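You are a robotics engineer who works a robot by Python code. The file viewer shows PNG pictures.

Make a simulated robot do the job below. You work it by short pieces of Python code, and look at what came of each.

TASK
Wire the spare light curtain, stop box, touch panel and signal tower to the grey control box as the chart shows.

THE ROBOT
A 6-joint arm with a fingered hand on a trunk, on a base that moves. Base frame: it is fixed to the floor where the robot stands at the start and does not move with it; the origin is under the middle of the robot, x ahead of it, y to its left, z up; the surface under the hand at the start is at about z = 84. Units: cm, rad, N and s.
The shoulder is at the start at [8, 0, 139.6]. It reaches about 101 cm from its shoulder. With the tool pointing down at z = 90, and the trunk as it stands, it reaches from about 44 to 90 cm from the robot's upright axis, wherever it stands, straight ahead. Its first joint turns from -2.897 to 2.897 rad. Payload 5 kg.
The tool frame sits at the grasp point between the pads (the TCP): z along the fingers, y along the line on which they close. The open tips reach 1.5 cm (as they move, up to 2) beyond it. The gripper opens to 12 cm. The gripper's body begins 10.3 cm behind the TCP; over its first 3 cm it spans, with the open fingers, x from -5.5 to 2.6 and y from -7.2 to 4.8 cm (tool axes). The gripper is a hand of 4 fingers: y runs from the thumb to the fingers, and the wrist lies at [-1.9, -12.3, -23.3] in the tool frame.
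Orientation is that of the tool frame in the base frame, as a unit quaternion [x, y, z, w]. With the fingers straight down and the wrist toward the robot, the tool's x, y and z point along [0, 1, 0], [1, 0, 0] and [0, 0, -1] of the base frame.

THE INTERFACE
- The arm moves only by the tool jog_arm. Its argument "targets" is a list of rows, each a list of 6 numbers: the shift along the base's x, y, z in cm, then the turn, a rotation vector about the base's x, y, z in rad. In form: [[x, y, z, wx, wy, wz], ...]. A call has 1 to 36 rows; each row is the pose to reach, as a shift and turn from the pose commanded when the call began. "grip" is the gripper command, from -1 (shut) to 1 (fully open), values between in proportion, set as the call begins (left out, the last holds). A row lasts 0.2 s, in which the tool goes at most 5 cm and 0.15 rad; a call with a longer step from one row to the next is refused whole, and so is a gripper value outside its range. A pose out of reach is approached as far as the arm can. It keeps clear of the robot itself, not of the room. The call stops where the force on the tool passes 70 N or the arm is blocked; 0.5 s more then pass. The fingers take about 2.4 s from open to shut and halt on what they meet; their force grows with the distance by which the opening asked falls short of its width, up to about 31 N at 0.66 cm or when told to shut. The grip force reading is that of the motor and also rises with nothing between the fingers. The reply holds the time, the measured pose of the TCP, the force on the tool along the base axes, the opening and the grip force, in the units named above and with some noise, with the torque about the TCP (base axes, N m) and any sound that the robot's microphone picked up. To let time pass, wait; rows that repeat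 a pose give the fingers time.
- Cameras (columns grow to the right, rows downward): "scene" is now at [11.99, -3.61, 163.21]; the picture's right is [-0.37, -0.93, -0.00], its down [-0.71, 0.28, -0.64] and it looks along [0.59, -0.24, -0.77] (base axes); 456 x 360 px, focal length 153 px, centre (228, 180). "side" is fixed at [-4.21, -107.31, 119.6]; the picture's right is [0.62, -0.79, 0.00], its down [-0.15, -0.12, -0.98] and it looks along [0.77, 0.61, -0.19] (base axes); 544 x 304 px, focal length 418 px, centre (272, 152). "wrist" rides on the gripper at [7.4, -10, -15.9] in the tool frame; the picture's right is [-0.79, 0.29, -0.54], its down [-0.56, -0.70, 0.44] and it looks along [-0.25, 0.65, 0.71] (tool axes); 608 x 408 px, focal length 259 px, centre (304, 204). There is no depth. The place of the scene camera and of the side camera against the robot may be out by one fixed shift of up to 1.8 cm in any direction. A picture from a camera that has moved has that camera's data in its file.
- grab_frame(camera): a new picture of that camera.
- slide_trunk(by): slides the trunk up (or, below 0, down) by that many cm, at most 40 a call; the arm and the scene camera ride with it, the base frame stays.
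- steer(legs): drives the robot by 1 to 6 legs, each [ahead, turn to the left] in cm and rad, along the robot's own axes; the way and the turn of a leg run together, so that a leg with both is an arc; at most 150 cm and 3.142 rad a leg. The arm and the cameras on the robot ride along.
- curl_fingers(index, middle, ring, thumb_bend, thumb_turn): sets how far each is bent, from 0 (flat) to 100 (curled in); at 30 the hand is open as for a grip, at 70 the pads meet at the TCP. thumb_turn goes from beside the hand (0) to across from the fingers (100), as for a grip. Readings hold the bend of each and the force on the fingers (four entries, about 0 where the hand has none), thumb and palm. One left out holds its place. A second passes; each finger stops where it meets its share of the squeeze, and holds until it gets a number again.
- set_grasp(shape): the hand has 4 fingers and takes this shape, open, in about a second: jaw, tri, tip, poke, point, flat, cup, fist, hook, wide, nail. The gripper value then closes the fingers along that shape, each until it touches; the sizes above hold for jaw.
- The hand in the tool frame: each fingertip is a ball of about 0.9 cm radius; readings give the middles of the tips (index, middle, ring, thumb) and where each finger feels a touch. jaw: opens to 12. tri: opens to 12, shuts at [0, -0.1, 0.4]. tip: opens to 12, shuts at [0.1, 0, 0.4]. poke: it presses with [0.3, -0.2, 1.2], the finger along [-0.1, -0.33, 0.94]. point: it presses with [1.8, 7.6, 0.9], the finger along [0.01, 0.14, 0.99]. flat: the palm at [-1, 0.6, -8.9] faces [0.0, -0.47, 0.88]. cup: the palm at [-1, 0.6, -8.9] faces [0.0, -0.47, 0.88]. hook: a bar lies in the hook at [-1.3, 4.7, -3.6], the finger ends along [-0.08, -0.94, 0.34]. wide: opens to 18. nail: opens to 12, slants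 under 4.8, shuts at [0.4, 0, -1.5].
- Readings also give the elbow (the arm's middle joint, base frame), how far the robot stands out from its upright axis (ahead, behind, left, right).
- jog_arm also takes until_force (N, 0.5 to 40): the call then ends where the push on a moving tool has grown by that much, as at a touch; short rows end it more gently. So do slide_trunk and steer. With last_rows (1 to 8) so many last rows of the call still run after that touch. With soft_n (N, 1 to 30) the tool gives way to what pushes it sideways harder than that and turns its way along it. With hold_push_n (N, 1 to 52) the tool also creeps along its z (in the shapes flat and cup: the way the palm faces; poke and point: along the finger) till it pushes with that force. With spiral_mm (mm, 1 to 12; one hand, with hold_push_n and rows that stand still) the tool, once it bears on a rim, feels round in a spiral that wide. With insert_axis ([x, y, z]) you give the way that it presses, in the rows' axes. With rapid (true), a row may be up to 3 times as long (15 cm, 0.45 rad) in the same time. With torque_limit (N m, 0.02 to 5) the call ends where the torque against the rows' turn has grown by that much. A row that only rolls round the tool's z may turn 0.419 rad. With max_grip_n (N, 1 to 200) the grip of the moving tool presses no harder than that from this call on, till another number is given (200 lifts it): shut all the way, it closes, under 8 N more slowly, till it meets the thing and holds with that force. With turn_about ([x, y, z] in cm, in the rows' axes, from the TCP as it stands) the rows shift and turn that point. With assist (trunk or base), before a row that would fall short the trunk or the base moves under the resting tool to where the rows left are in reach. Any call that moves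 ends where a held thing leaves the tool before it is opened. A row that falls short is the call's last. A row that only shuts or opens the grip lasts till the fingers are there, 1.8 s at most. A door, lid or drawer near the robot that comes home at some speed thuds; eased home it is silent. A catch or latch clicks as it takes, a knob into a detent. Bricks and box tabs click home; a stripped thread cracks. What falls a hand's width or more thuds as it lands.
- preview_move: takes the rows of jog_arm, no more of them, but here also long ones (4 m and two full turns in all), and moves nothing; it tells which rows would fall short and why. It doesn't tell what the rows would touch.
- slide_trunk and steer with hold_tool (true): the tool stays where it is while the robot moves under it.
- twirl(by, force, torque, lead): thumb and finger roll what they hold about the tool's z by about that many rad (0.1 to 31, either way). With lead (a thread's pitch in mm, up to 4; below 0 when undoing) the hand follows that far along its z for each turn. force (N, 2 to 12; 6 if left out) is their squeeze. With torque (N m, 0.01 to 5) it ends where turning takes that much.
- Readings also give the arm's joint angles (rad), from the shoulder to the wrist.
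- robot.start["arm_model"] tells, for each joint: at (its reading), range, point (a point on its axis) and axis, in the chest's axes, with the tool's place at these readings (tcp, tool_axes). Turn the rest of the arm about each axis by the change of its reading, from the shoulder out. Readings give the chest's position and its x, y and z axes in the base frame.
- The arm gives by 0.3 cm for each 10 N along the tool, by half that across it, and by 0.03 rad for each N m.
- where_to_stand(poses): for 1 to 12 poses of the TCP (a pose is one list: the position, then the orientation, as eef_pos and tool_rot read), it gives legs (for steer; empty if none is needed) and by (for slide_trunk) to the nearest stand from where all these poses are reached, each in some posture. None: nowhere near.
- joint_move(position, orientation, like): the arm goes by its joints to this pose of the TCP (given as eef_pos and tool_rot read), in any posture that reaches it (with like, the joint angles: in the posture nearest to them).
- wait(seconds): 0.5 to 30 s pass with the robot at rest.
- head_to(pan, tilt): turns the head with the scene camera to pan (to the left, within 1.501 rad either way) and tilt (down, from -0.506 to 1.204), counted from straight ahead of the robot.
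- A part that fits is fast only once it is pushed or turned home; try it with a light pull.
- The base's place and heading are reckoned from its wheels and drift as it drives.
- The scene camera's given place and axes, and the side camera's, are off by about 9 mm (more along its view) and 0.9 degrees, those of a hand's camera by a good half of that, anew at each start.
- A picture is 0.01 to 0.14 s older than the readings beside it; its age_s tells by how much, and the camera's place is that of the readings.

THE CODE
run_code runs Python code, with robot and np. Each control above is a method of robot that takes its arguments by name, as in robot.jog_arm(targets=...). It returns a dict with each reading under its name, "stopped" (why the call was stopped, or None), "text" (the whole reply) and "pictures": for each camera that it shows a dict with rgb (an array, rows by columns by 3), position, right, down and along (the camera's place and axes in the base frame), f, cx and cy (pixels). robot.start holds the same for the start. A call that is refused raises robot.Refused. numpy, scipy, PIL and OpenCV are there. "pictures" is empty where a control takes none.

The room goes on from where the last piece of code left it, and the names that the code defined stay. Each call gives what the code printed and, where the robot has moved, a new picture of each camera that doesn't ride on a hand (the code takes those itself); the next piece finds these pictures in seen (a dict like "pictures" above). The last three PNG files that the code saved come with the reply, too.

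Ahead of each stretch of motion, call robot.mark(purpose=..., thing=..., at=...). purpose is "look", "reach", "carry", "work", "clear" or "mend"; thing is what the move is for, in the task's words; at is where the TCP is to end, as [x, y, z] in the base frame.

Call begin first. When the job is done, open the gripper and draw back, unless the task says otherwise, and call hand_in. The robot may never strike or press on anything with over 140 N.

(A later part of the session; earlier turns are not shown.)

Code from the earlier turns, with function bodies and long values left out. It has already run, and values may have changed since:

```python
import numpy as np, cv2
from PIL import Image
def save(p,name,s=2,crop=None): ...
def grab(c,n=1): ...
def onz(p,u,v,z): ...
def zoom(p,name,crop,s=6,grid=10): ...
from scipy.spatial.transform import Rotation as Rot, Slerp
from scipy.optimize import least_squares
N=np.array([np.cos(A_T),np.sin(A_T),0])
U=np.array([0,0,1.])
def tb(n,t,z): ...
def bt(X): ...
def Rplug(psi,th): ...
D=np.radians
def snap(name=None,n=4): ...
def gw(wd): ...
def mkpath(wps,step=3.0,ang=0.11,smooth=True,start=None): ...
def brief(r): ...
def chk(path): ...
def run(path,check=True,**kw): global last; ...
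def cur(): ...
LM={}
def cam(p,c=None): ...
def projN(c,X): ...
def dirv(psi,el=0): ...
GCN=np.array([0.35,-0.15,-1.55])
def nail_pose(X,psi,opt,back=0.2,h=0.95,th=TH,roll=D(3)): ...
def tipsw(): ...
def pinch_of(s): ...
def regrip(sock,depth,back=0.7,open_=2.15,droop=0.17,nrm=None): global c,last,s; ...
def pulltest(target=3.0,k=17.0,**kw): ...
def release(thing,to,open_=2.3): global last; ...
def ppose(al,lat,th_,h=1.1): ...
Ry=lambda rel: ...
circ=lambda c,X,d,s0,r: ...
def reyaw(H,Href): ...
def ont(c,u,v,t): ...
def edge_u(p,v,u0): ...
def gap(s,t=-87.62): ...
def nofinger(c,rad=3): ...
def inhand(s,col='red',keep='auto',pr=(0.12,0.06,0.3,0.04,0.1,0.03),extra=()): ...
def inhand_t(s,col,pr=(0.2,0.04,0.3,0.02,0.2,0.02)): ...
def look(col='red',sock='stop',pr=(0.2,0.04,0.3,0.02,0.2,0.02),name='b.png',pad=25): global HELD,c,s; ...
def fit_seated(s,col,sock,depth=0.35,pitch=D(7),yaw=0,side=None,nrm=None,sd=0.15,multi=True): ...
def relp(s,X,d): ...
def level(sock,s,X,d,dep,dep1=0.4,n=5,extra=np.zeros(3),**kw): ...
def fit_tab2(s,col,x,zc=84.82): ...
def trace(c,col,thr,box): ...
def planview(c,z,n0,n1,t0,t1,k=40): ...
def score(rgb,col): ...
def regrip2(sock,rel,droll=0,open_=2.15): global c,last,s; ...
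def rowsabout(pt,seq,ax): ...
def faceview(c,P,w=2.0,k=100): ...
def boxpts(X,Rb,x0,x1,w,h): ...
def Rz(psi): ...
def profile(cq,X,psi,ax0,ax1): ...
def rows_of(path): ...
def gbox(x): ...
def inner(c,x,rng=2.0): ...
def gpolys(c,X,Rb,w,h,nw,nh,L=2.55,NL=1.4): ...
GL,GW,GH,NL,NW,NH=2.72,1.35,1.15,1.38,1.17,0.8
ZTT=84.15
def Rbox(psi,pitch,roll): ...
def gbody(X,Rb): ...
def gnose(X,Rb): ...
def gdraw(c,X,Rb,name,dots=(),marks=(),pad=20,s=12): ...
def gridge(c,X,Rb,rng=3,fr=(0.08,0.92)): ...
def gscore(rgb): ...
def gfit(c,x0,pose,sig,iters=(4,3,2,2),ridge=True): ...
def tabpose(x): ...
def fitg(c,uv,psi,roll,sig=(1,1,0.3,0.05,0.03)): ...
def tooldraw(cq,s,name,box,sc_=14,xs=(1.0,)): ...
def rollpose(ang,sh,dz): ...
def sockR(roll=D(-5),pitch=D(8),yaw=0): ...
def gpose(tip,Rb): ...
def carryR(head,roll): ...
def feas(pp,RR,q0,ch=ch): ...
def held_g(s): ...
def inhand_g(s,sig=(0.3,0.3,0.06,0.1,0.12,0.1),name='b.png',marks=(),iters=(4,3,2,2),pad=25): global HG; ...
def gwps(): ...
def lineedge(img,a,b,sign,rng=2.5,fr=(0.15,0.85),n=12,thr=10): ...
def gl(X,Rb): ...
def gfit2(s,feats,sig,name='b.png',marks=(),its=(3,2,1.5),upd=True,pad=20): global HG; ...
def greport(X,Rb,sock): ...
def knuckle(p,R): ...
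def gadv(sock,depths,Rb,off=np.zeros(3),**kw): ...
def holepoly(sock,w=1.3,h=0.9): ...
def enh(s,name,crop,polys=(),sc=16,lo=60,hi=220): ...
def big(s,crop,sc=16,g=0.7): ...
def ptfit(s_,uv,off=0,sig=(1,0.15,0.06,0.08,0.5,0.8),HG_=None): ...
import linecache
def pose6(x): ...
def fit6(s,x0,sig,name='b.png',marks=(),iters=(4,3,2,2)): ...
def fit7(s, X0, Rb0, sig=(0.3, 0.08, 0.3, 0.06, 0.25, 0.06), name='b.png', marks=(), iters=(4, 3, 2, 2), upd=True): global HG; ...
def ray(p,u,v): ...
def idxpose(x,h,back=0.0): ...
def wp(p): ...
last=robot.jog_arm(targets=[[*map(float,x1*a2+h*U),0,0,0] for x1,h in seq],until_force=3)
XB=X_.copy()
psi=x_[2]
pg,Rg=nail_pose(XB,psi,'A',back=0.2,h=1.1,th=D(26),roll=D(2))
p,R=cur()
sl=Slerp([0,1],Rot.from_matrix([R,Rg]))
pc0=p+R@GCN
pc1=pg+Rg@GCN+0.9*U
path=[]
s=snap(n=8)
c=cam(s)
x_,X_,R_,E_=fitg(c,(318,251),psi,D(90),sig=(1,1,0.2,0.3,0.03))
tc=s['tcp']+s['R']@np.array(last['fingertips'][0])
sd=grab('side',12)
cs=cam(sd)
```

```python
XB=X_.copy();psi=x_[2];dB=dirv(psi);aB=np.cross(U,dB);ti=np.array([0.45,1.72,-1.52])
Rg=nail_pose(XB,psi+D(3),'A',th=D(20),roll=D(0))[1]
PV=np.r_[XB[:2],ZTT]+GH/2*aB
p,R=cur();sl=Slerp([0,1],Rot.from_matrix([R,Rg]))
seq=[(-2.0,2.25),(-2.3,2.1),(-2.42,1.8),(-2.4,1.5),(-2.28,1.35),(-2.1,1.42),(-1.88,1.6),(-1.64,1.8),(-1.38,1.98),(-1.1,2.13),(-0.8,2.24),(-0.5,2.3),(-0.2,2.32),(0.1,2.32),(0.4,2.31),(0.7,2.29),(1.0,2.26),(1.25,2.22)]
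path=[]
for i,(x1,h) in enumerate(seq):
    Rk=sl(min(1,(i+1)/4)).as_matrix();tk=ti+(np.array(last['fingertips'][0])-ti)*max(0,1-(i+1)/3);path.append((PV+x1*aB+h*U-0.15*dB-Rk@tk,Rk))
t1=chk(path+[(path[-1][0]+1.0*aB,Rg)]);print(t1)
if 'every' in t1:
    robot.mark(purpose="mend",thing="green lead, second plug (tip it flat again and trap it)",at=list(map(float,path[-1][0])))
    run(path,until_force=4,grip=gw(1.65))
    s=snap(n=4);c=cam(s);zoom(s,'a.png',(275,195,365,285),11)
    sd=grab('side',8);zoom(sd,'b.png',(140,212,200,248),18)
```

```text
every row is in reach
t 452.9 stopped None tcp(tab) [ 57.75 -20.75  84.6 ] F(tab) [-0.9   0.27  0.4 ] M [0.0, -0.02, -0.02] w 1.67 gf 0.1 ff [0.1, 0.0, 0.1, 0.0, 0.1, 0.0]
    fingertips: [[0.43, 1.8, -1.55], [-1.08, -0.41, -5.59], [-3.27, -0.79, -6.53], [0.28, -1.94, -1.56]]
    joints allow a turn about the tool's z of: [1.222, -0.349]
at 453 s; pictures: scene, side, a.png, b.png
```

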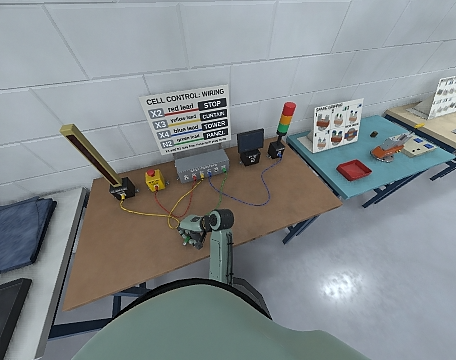

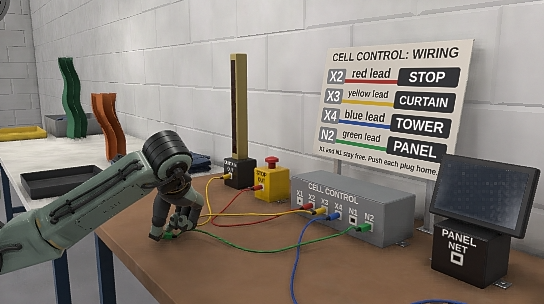

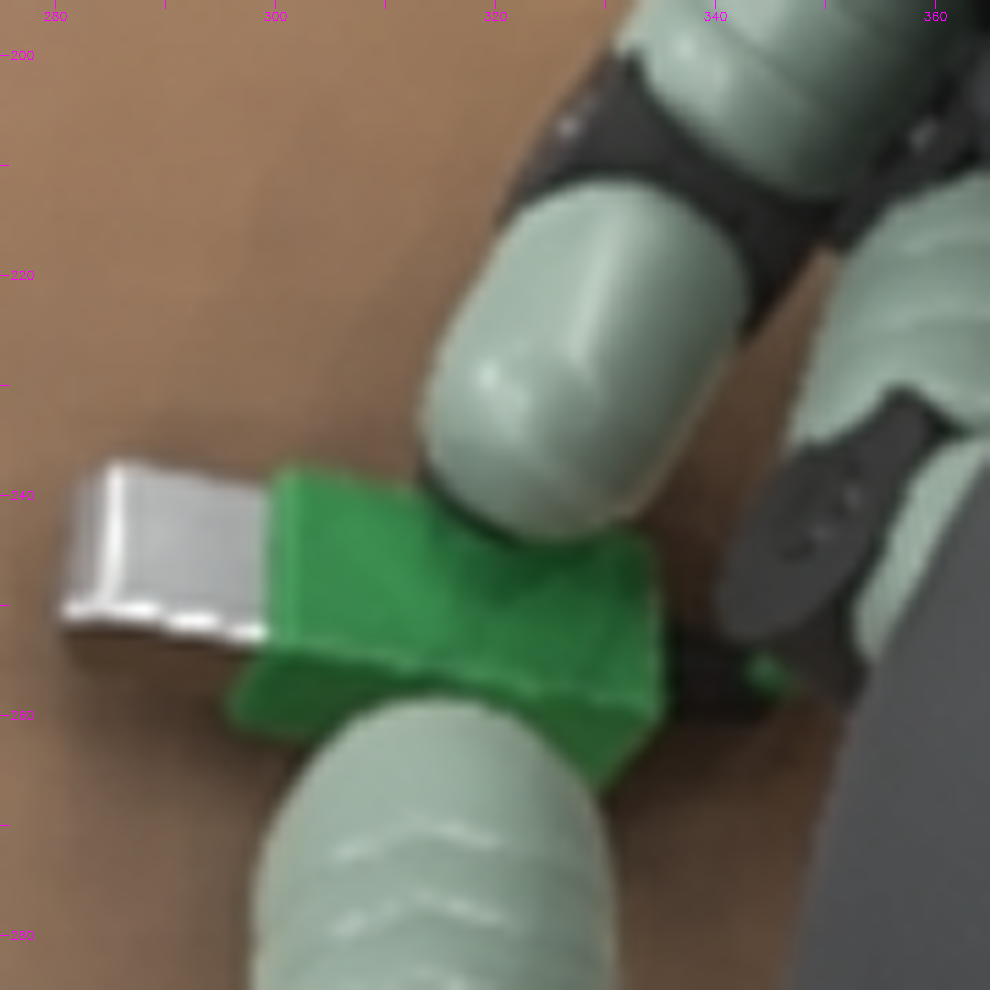

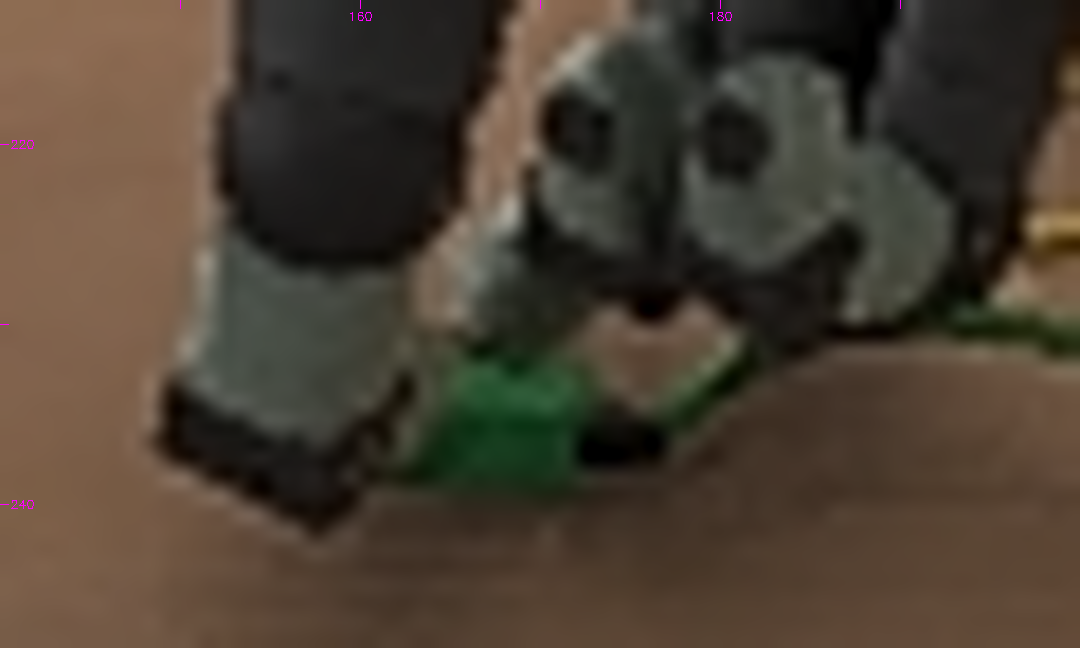

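```python
s=snap(n=8);c=cam(s)
def tabpose2(x):
    Rb=Rbox(x[2],x[4],x[3]);h=abs(Rb[2,0])*GL/2+abs(Rb[2,1])*GW/2+abs(Rb[2,2])*GH/2
    return np.r_[x[0],x[1],ZTT+h],Rb
def fitt(s,X0,psi,roll,pitch,sig=(0.6,0.6,0.2,0.15,0.2),name='a.png'):
    c=cam(s);x,Es,e,n_=gfit(c,np.array([X0[0],X0[1],psi,roll,pitch]),tabpose2,np.array(sig),iters=(4,3,2,2))
    X,Rb=tabpose2(x);print(bt(X),'head %.1f roll %.1f nose-up %.1f'%(np.degrees(x[2])+15.1,*np.degrees(x[3:])),'%.2f'%e,n_)
    for i in (0,3): print('  tip',i,'in plug',Rb.T@(s['tcp']+s['R']@s['tips'][i]-X),'h %.2f'%((s['tcp']+s['R']@s['tips'][i])[2]-ZTT))
    if name: gdraw(c,X,Rb,name,Es,pad=25,s=10)
    return x,X,Rb
x_,X_,R_=fitt(s,onz(c,315,253,84.9),D(118),0,D(6))
gdraw(cam(sd),X_,R_,'b.png',pad=25,s=16)
```

```text
[ 58.42 -20.3   84.78] head 136.4 roll -3.2 nose-up -0.7 0.41 49
  tip 0 in plug [-0.21 -1.05  1.6 ] h 2.29
  tip 3 in plug [0.43 2.63 1.76] h 2.24
at 453 s; pictures: a.png, b.png
```

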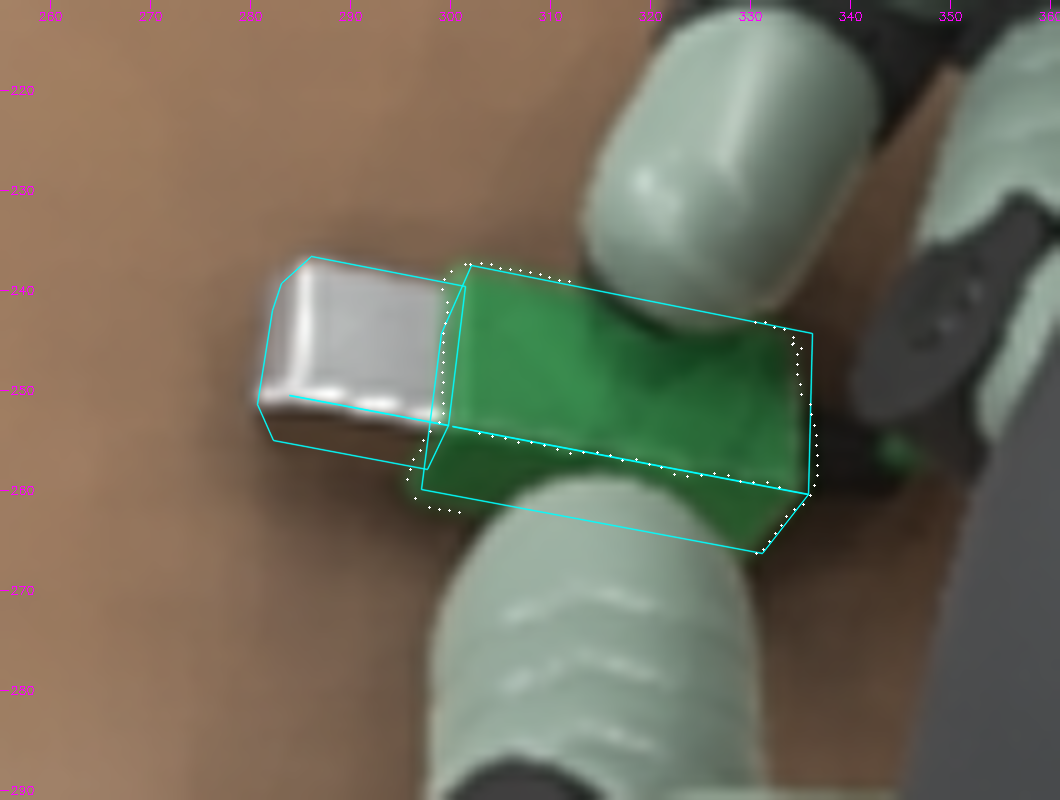

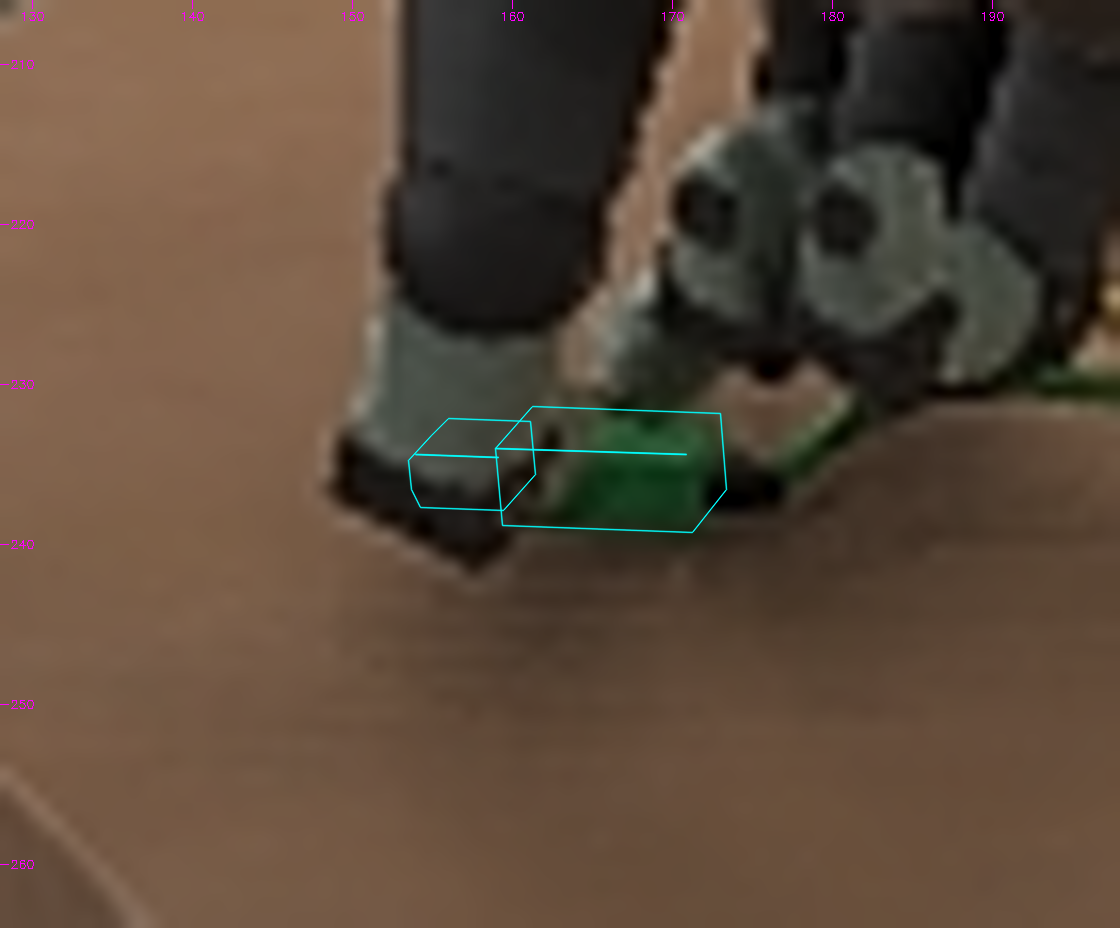

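```python
x_,X_,R_=fitt(s,X_,x_[2],D(10),D(5),sig=(0.6,0.6,0.2,0.1,0.1),name=None)
psi=x_[2];dB=dirv(psi);aB=np.cross(U,dB);X0=np.r_[X_[:2],ZTT]
p,R=cur();t0=np.array(last['fingertips'][0]);tc=p+R@t0;l0=(tc-X0)@aB;h0=tc[2]-ZTT;b0=(tc-X0)@dB;print(l0,h0,b0)
Rg=nail_pose(X_,psi-D(3),'A',th=D(22),roll=D(1.5))[1];sl=Slerp([0,1],Rot.from_matrix([R,Rg]))
ti=np.array([0.45,1.6,-1.52])
seq=[(l0-0.17,h0-0.12),(l0-0.34,h0-0.3),(-1.5,1.75),(-1.6,1.5),(-1.66,1.3),(-1.68,1.15),(-1.68,1.0),(-1.68,0.87),(-1.68,0.75)]
path=[]
for i,(x1,h) in enumerate(seq):
    f=min(1,(i+1)/5);Rk=sl(f).as_matrix();tk=t0+(ti-t0)*min(1,(i+1)/2);path.append((X0+x1*aB+h*U+(b0+(-0.15-b0)*f)*dB-Rk@tk,Rk))
t1=chk(path);print(t1)
if 'every' in t1:
    robot.mark(purpose="reach",thing="green lead, second plug",at=list(map(float,path[-3][0])))
    run(path,until_force=3,grip=gw(1.3));print(tipsw())
    s=snap(n=4);c=cam(s)
    x_,X_,R_=fitt(s,X_,psi,D(5),D(8),name='a.png')
    sd=grab('side',8);zoom(sd,'b.png',(140,212,200,248),18)
```

```text
[ 58.31 -20.35  84.85] head 139.9 roll 1.3 nose-up 4.7 0.51 43
  tip 0 in plug [-0.17 -1.02  1.63] h 2.29
  tip 3 in plug [0.69 2.62 1.43] h 2.24
-1.0544975276104622 2.285920128663861 -0.2986612966057743
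every row is in reach
t 454.6 stopped stopped in row 4: the force on the tool changed by as much as was asked; the commanded pose now lies on the row's line, as far along as the tool got tcp(tab) [ 58.01 -20.43  84.49] F(tab) [-1.47 -0.29  5.2 ] M [-0.01, -0.05, -0.01] w 1.27 gf 0.1 ff [4.1, 0.0, 0.0, 0.0, 0.0, 0.0]
    fingertips: [[0.51, 1.52, -1.5], [-1.24, -0.38, -5.61], [-3.27, -0.79, -6.53], [0.38, -1.72, -1.73]]
    touch: [[-0.07, 0.84, -0.76], -, -, -]
    joints allow a turn about the tool's z of: [1.396, -0.349]
    stopped in row 4: the force on the tool changed by as much as was asked; the commanded pose now lies on the row's line, as far along as the tool got
[array([ 59.25, -19.51,  86.17]), array([ 56.89, -21.74,  86.3 ])]
[ 58.39 -20.33  84.81] head 142.0 roll 2.1 nose-up 2.5 0.37 44
  tip 0 in plug [-0.11 -1.13  1.41] h 2.02
  tip 3 in plug [0.38 2.09 1.4 ] h 2.15
at 455 s; pictures: scene, side, a.png, b.png
```

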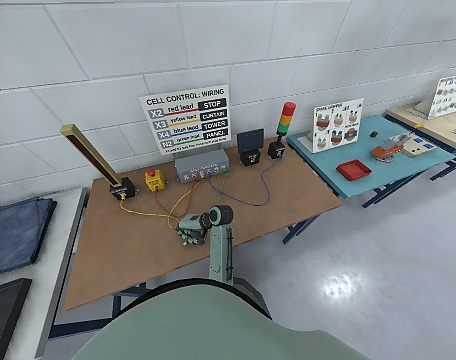

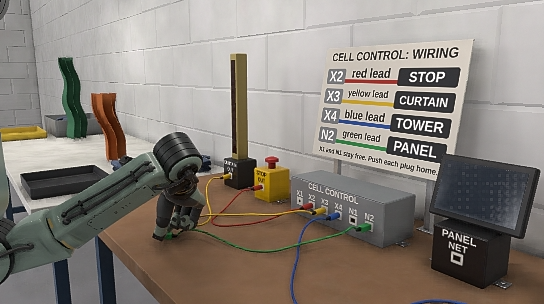

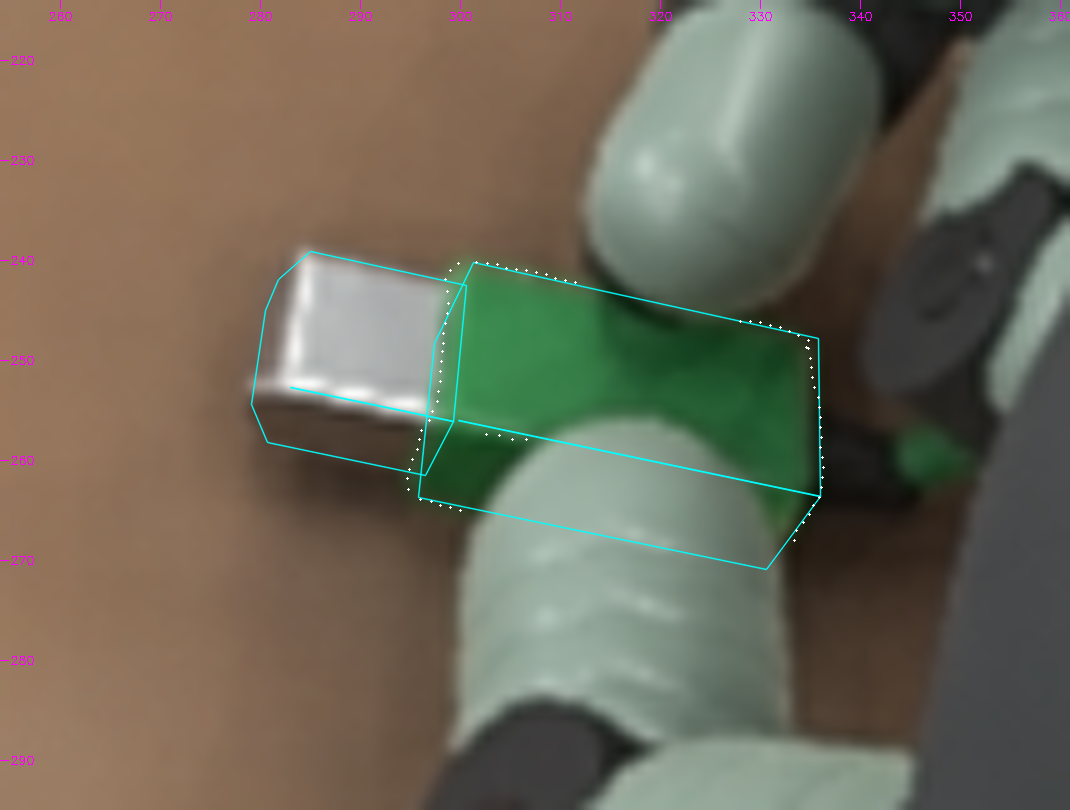

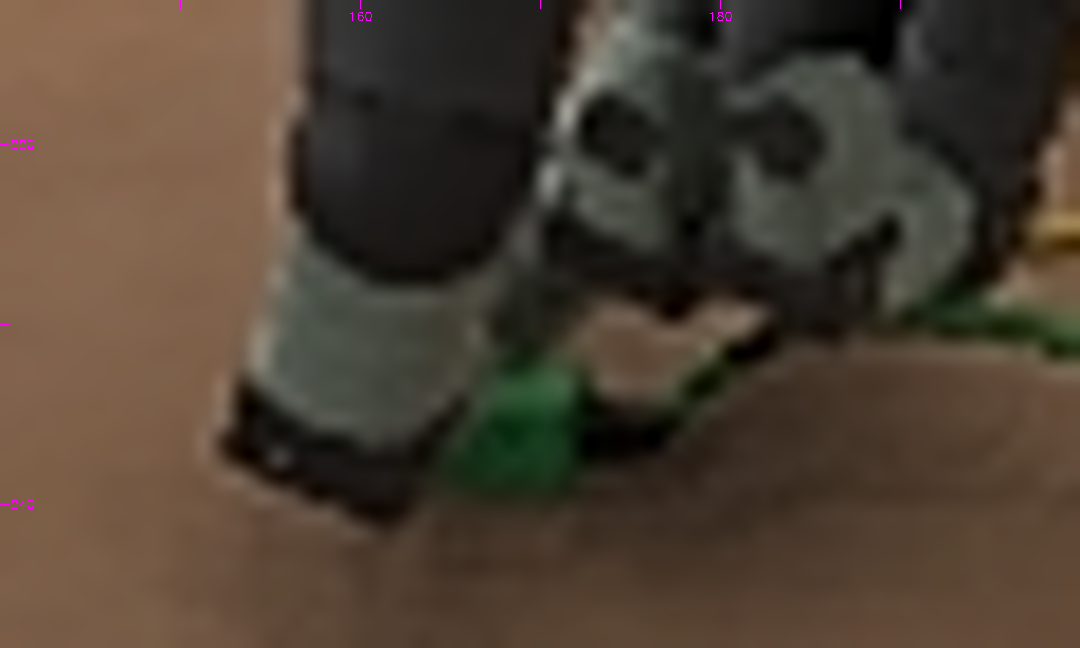

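```python
psi=x_[2];dB=dirv(psi);aB=np.cross(U,dB)
seq=[(0,0.12),(0,0.16),(-0.05,0.16),(-0.15,0.16),(-0.28,0.16),(-0.33,0.16)]
last=robot.jog_arm(targets=[[*map(float,x1*aB+h*U),0,0,0] for x1,h in seq],grip=gw(0.25));brief(last);print(tipsw())
s=snap(n=4);c=cam(s)
x_,X_,R_=fitt(s,X_,psi,D(3),D(3),name='a.png')
sd=grab('side',8);zoom(sd,'b.png',(140,212,200,248),18)
```

```text
t 456.2 stopped None tcp(tab) [ 58.39 -20.04  84.62] F(tab) [ 0.78 -0.2   0.4 ] M [-0.02, -0.04, -0.02] w 0.24 gf 0.1 ff [0.7, 0.1, 0.0, 0.0, 0.0, 0.0]
    fingertips: [[0.5, 1.16, -1.47], [-1.08, -0.41, -5.61], [-3.31, -0.88, -6.62], [0.29, -1.23, -1.59]]
    touch: [[-0.04, 0.5, -0.77], -, -, -]
    joints allow a turn about the tool's z of: [1.222, -0.349]
[array([ 59.19, -19.47,  86.25]), array([ 57.5 , -21.18,  86.27])]
[ 58.39 -20.03  84.81] head 133.8 roll 0.6 nose-up -3.5 0.42 29
  tip 0 in plug [-0.24 -0.95  1.44] h 2.10
  tip 3 in plug [-0.3   1.45  1.42] h 2.12
at 456 s; pictures: scene, side, a.png, b.png
```

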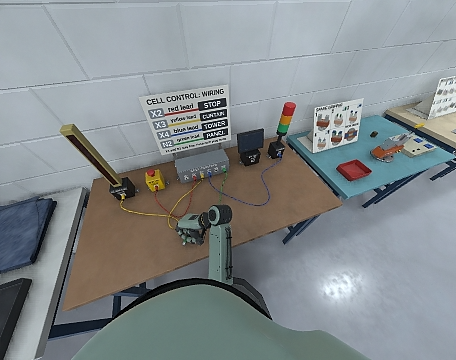

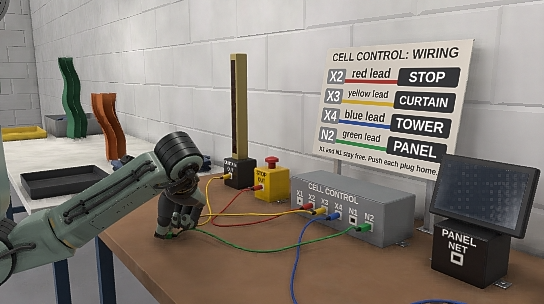

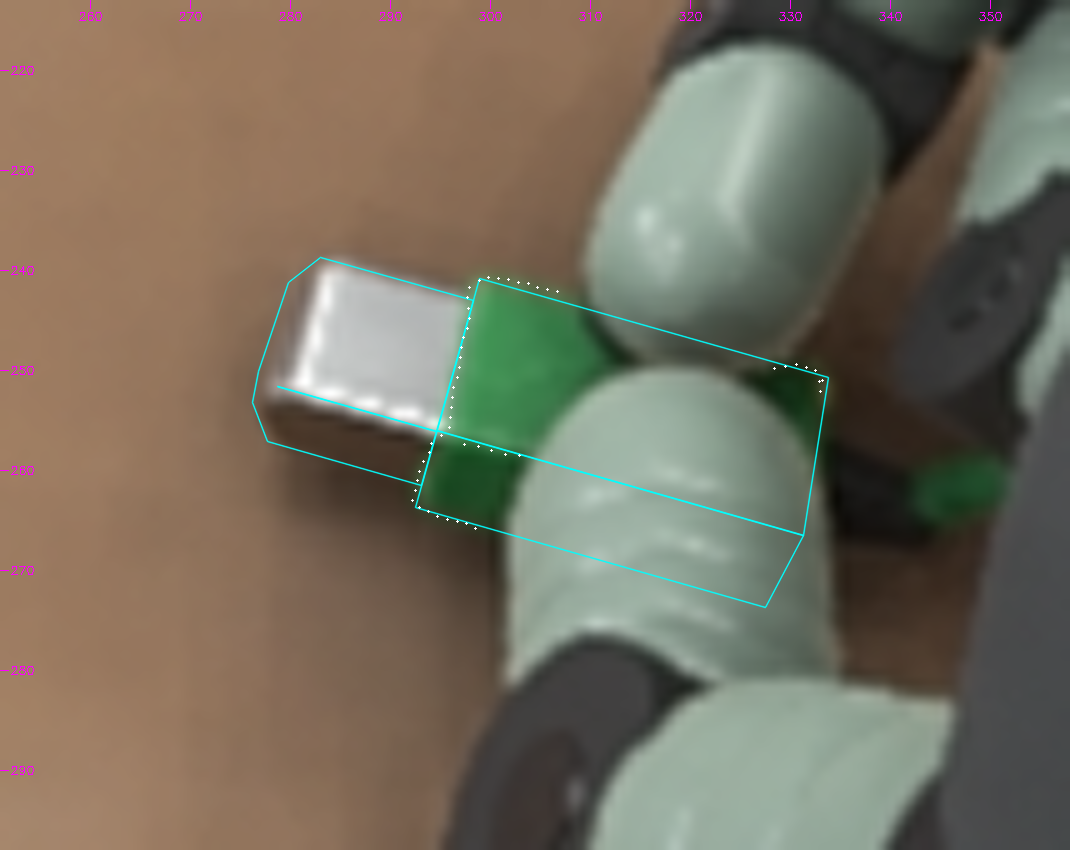

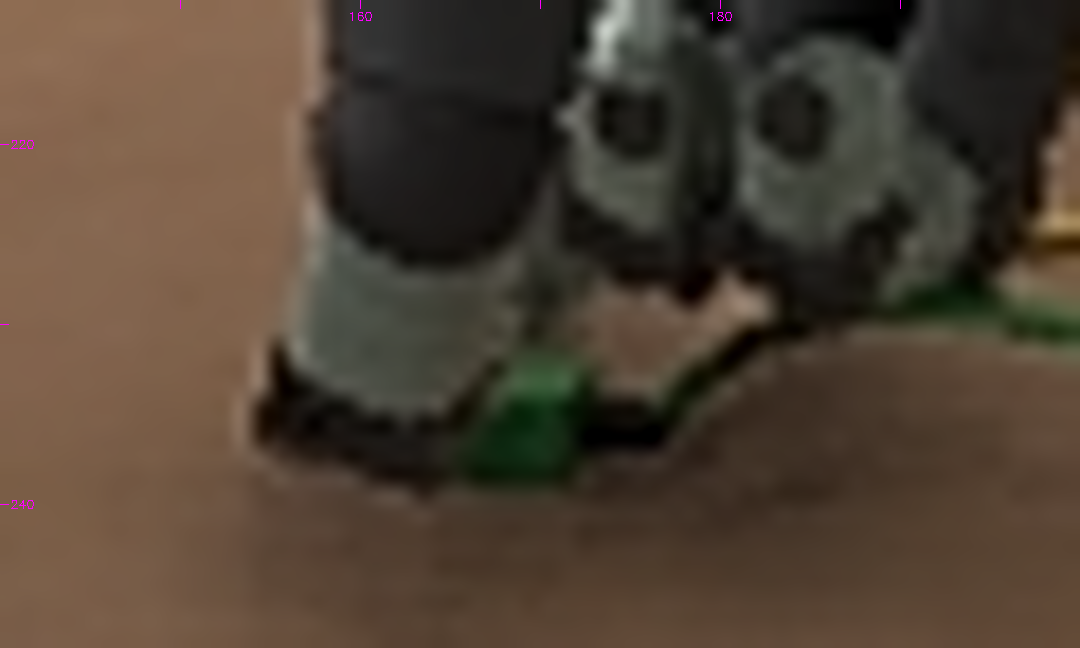

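```python
psi=D(135.5-15.1);dB=dirv(psi);aB=np.cross(U,dB)
p,R=cur();pn=R@np.array([-0.04,0.5,-0.77])
seq=[(0,0.0,2),(-0.03,0.02,4),(-0.12,0.02,4),(-0.17,0.02,4),(-0.17,0.02,4),(-0.17,0.03,1),(-0.17,0.04,-2)]
last=robot.jog_arm(targets=[[*map(float,x1*aB+h*U),*map(float,D(r)*dB)] for x1,h,r in seq],grip=-1,max_grip_n=2,turn_about=[float(a) for a in pn]);brief(last);print(tipsw())
s=snap(n=4);c=cam(s)
x_,X_,R_=fitt(s,X_,psi,D(1),D(1),sig=(0.5,0.5,0.1,0.15,0.05),name='a.png')
sd=grab('side',8);zoom(sd,'b.png',(140,212,200,248),18)
```

```text
t 457.9 stopped None tcp(tab) [ 58.54 -20.01  84.69] F(tab) [-0.02  0.82 -0.2 ] M [-0.01, 0.0, -0.02] w 0.01 gf 2.0 ff [0.0, 0.0, 0.0, 0.0, 0.1, 0.0]
    fingertips: [[0.62, 0.62, -1.45], [-1.1, -0.39, -6.0], [-3.3, -0.78, -6.88], [0.26, -0.89, -1.78]]
    joints allow a turn about the tool's z of: [1.396, -0.349]
[array([ 58.8 , -19.61,  86.33]), array([ 57.92, -20.92,  86.44])]
[ 58.19 -20.1   84.77] head 133.8 roll 0.5 nose-up 1.8 0.23 21
  tip 0 in plug [-0.01 -0.77  1.57] h 2.18
  tip 3 in plug [-0.35  0.78  1.68] h 2.29
at 458 s; pictures: scene, side, a.png, b.png
```

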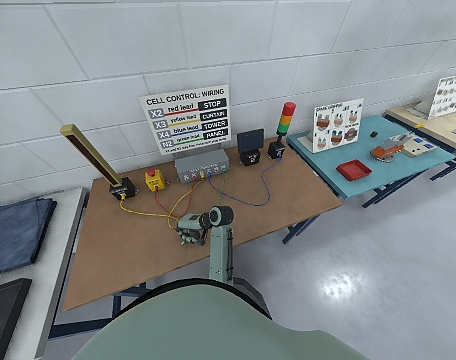

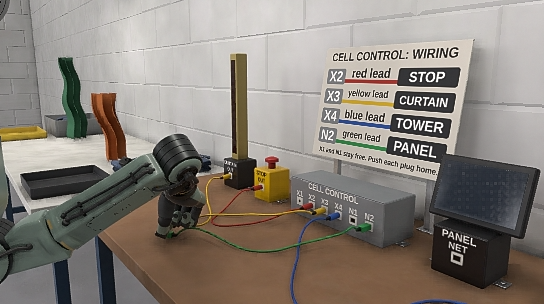

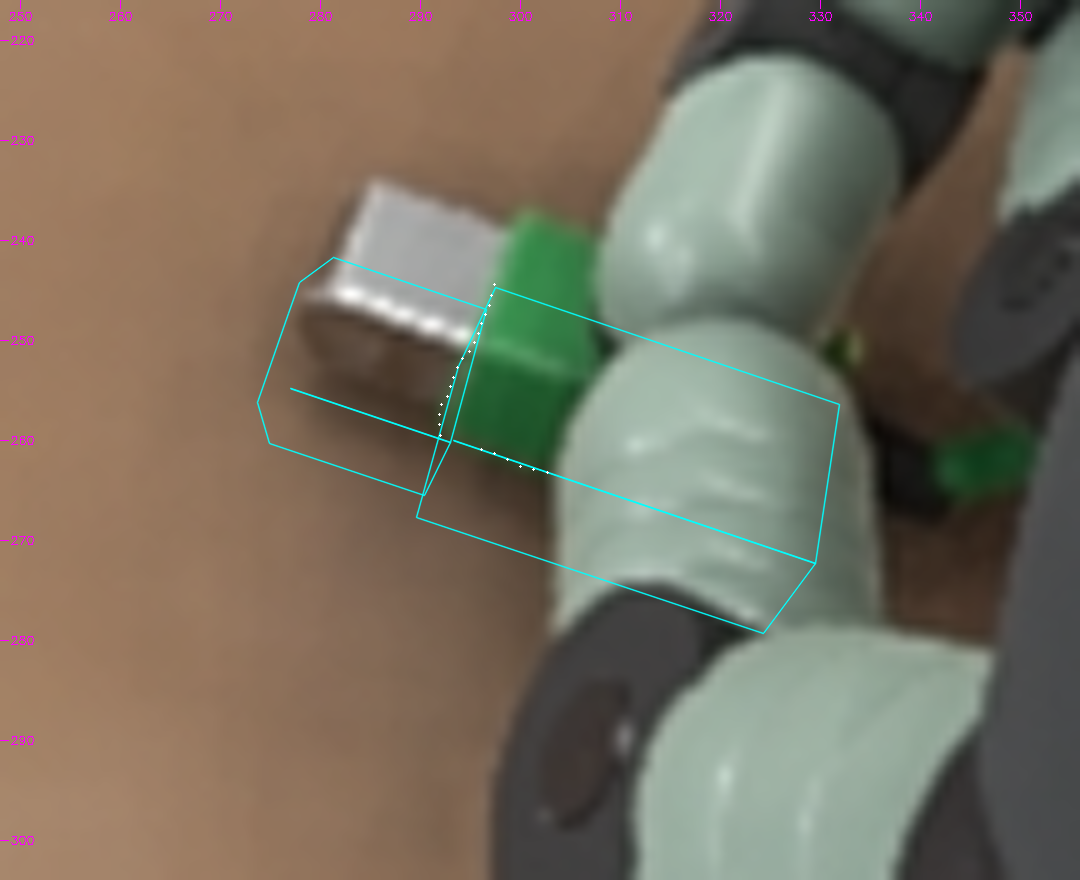

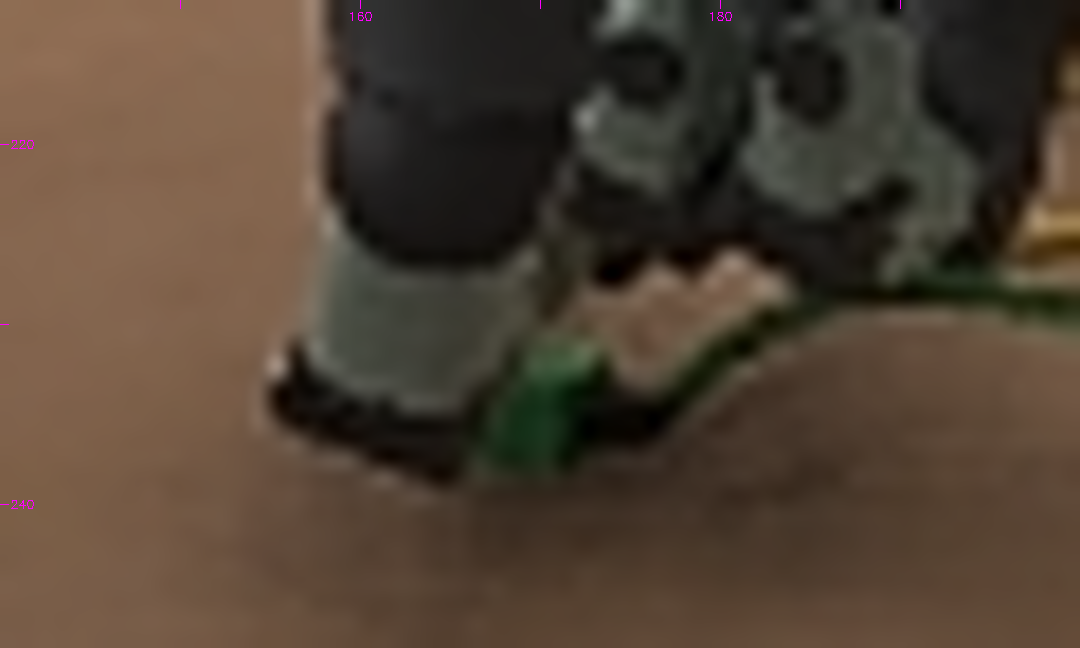

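```python
s=snap(n=8);c=cam(s)
Image.fromarray(big(s,(272,228,342,272),16)).save('b.png')
def cornerfit(s,uv,idx,X0,psi,name='a.png'):
    c=cam(s)
    Pm=np.array([(GL/2+NL-0.22,-NW/2+.03,NH/2),(GL/2+NL-0.22,NW/2-.03,NH/2),(GL/2,-GW/2+.04,GH/2-.02),(GL/2,GW/2-.04,GH/2-.02),(GL/2,GW/2-.02,-GH/2+.04),(-GL/2,-GW/2+.04,GH/2-.02),(-GL/2,GW/2-.04,GH/2-.02)])[idx]
    def res(x):
        X,Rb=tabpose2(x);return np.r_[(projN(c,X+Pm@Rb.T)-uv).ravel()/0.6,x[4]/0.06]
    r=least_squares(res,[X0[0],X0[1],psi,D(10),0.01]);x=r.x;X,Rb=tabpose2(x)
    print(bt(X),'head %.1f roll %.1f nose-up %.1f'%(np.degrees(x[2])+15.1,*np.degrees(x[3:])),(r.fun*0.6).round(1))
    for i in (0,3): print('  tip',i,'in plug',Rb.T@(s['tcp']+s['R']@s['tips'][i]-X),'h %.2f'%((s['tcp']+s['R']@s['tips'][i])[2]-ZTT))
    gdraw(c,X,Rb,name,pad=25,s=10);return x,X,Rb
x_,X_,R_=cornerfit(s,np.array([(285.4,234),(281,245.7),(300.3,236.8),(295.8,250.5),(292.3,260.3),(334,248.6)]),[0,1,2,3,4,5],X_,psi)
```

```text
[ 58.76 -19.62  84.77] head 132.6 roll 3.8 nose-up 0.2 [-0.4  0.6 -0.  -0.  -0.2  0.7  0.4 -0.1  0.5 -1.5 -0.3  0.4  0. ]
  tip 0 in plug [-0.01  0.06  1.56] h 2.18
  tip 3 in plug [-0.38  1.61  1.57] h 2.29
at 458 s; pictures: b.png, a.png
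```

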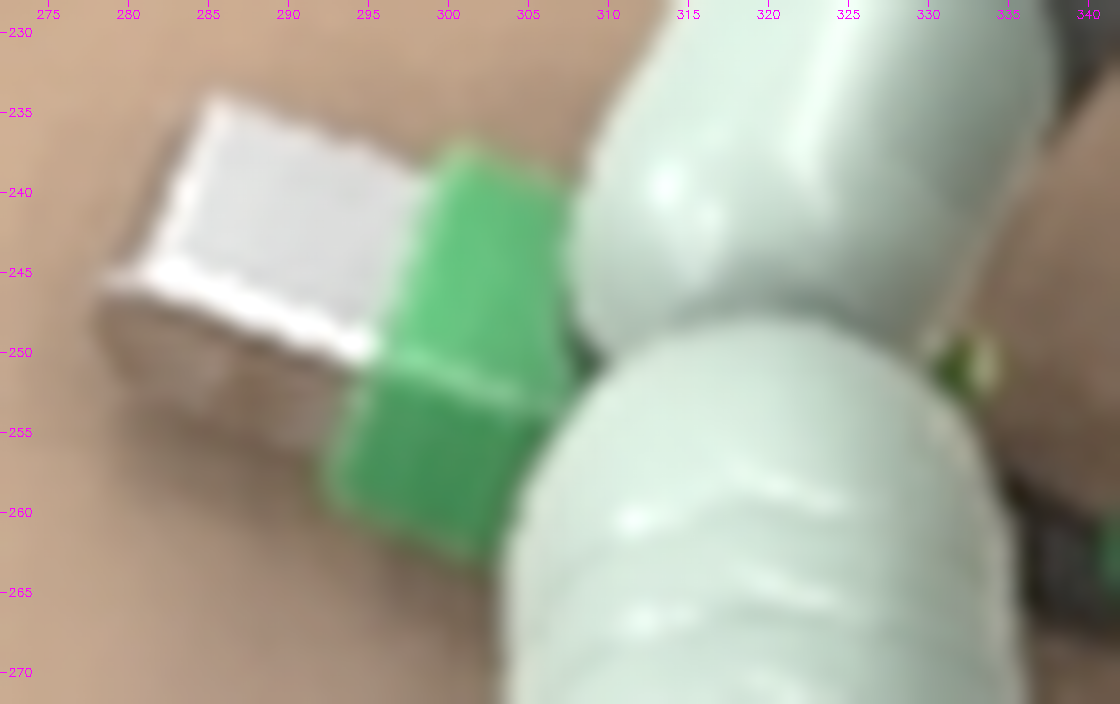

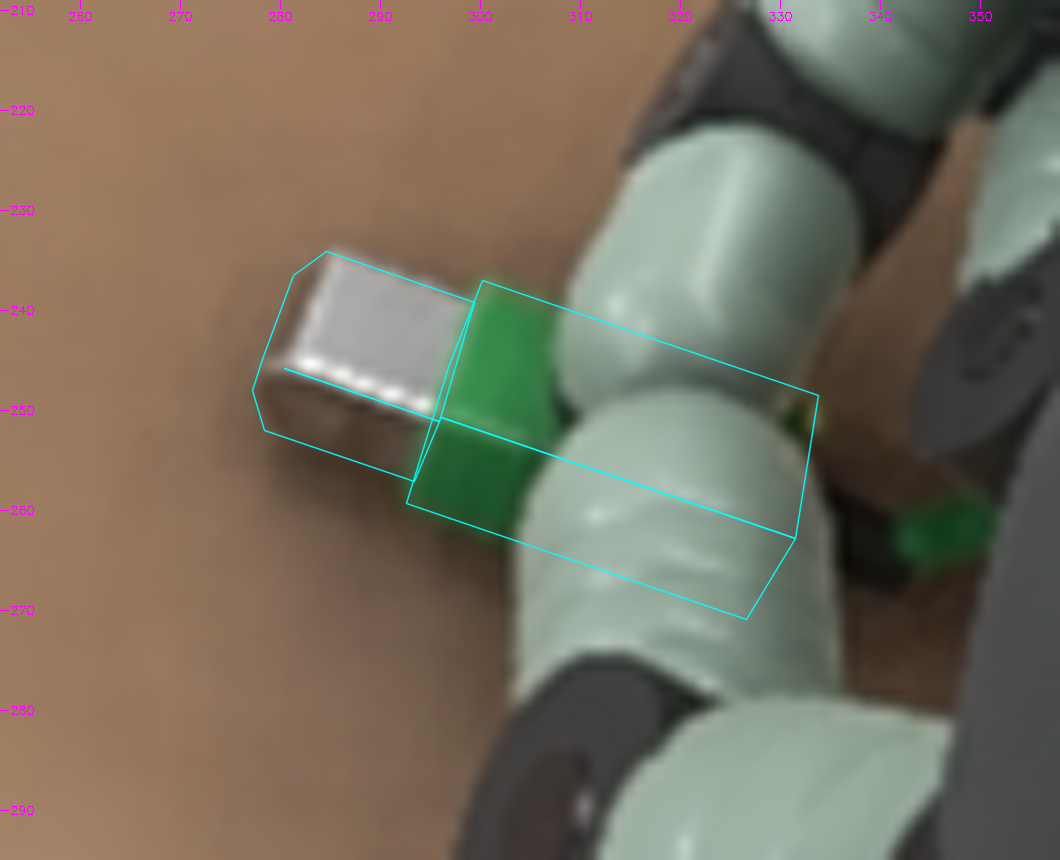

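```python
psi=x_[2];dB=dirv(psi);aB=np.cross(U,dB);X0=np.r_[X_[:2],ZTT]
p,R=cur();t0=np.array(last['fingertips'][0]);pn=R@t0;print('roll now',np.degrees(np.arcsin(R[2,1])))
seq=[(0,-0.04,4),(-0.1,-0.07,8),(-0.3,-0.09,10),(-0.5,-0.1,9),(-0.62,-0.1,6),(-0.66,-0.09,2),(-0.66,-0.08,0),(-0.66,-0.08,0)]
last=robot.jog_arm(targets=[[*map(float,x1*aB+h*U),*map(float,D(r)*dB)] for x1,h,r in seq],turn_about=[float(a) for a in pn]);brief(last);print(tipsw())
s=snap(n=6);c=cam(s)
Image.fromarray(big(s,(272,228,342,278),16)).save('b.png')
sd=grab('side',8);zoom(sd,'a.png',(140,212,200,248),18)
```

```text
roll now 2.557678895449811
t 459.6 stopped None tcp(tab) [ 58.84 -19.4   84.57] F(tab) [-0.23  0.46  0.1 ] M [-0.01, -0.02, -0.02] w 0.01 gf 2.3 ff [0.1, 0.0, 0.1, 0.0, 0.0, 0.0]
    fingertips: [[0.62, 0.62, -1.45], [-1.1, -0.39, -6.0], [-3.3, -0.78, -6.88], [0.26, -0.89, -1.78]]
    joints allow a turn about the tool's z of: [1.396, -0.349]
[array([ 59.22, -19.25,  86.21]), array([ 58.34, -20.57,  86.32])]
at 460 s; pictures: scene, side, b.png, a.png
```

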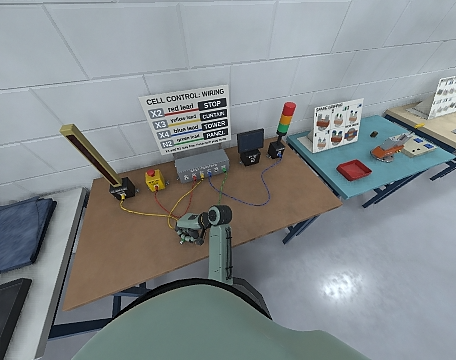

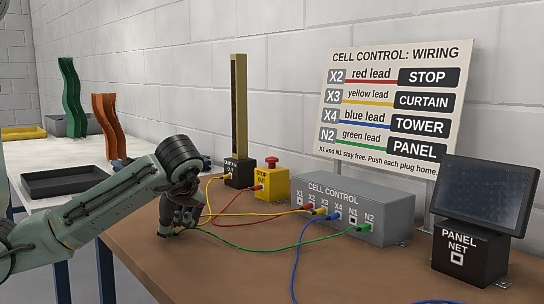

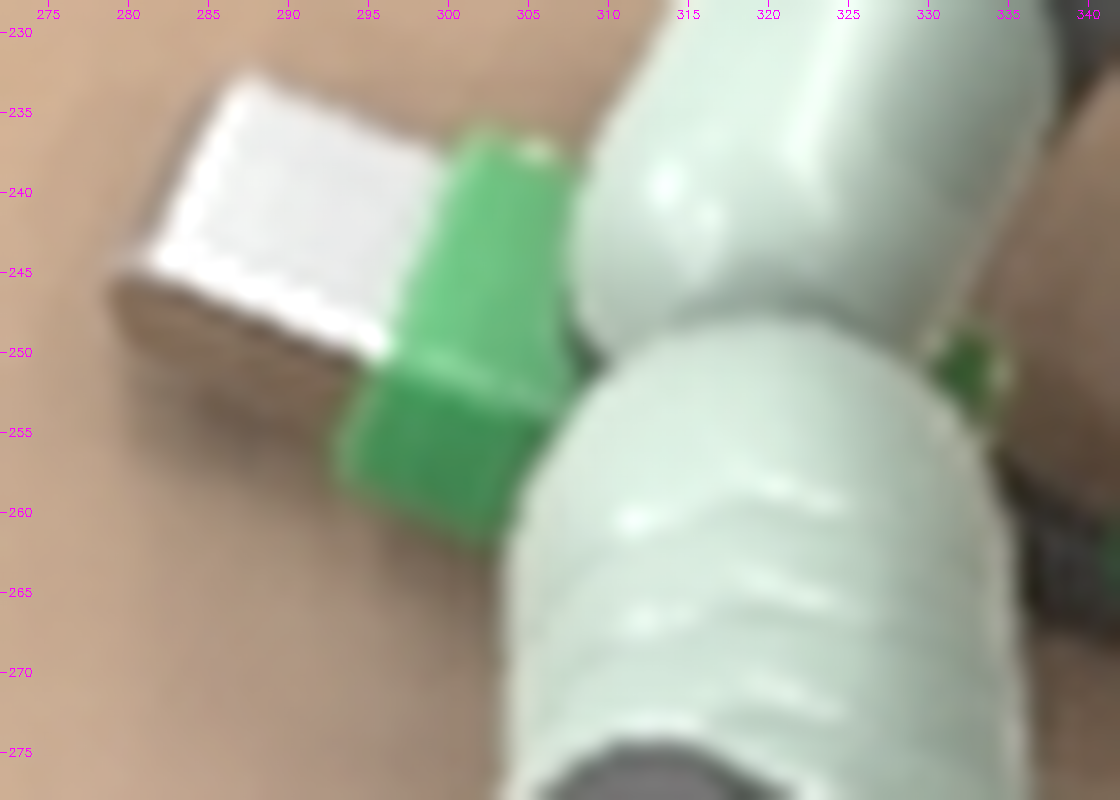

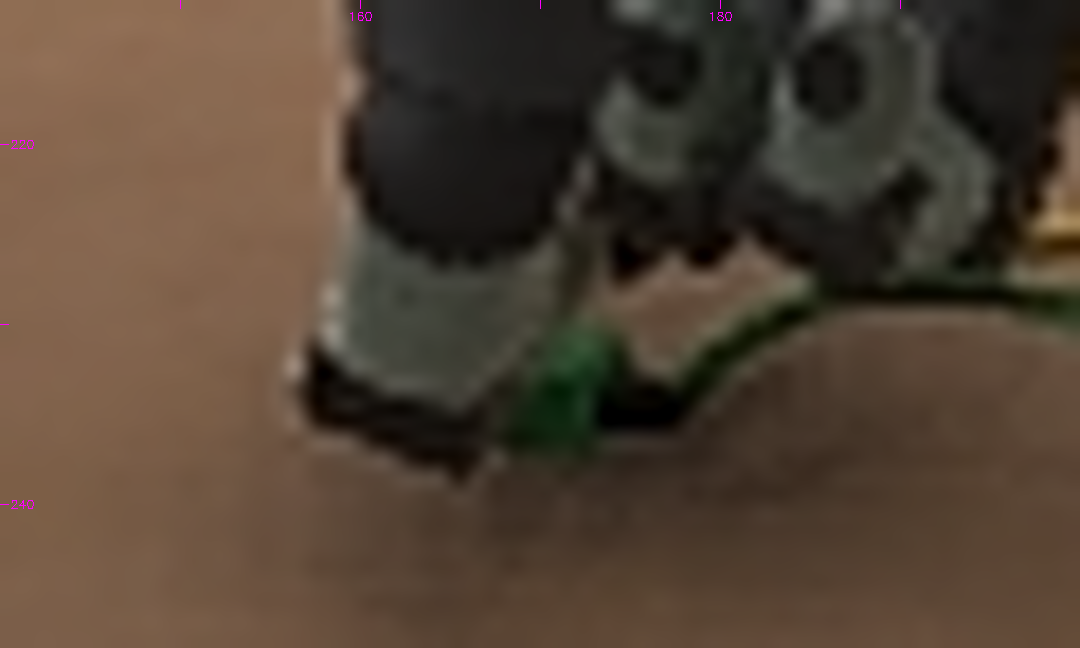

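```python
sd=grab('side',10);cs=cam(sd);zoom(sd,'a.png',(150,205,330,270),7)
sc=grab('scene',10);zoom(sc,'b.png',(160,175,250,255),12,grid=0)
save(s,'c.png',2)
x_,X_,R_=cornerfit(s,np.array([(287.3,232.6),(281.3,245),(301.8,236),(296.5,250.2),(293,258.3),(335,249)]),[0,1,2,3,4,5],X_,psi,name=None)
for uv in [(215,237),(225,243),(240,249.5),(265,254),(300,250)]: print(uv,bt(onz(cs,*uv,84.43)))
```

```text
[ 59.21 -19.3   84.75] head 129.7 roll -2.3 nose-up -0.1 [-0.7  0.4  0.3 -0.3 -0.3  0.5 -0.   0.   0.6 -0.9  0.1  0.3 -0. ]
  tip 0 in plug [ 0.03 -0.09  1.45] h 2.06
  tip 3 in plug [-0.42  1.42  1.63] h 2.17
(215, 237) [ 67.02 -26.82  84.43]
(225, 243) [ 67.1  -31.02  84.43]
(240, 249.5) [ 67.87 -35.76  84.43]
(265, 254) [ 70.72 -40.58  84.43]
(300, 250) [ 77.62 -43.28  84.43]
at 460 s; pictures: a.png, b.png, c.png
```

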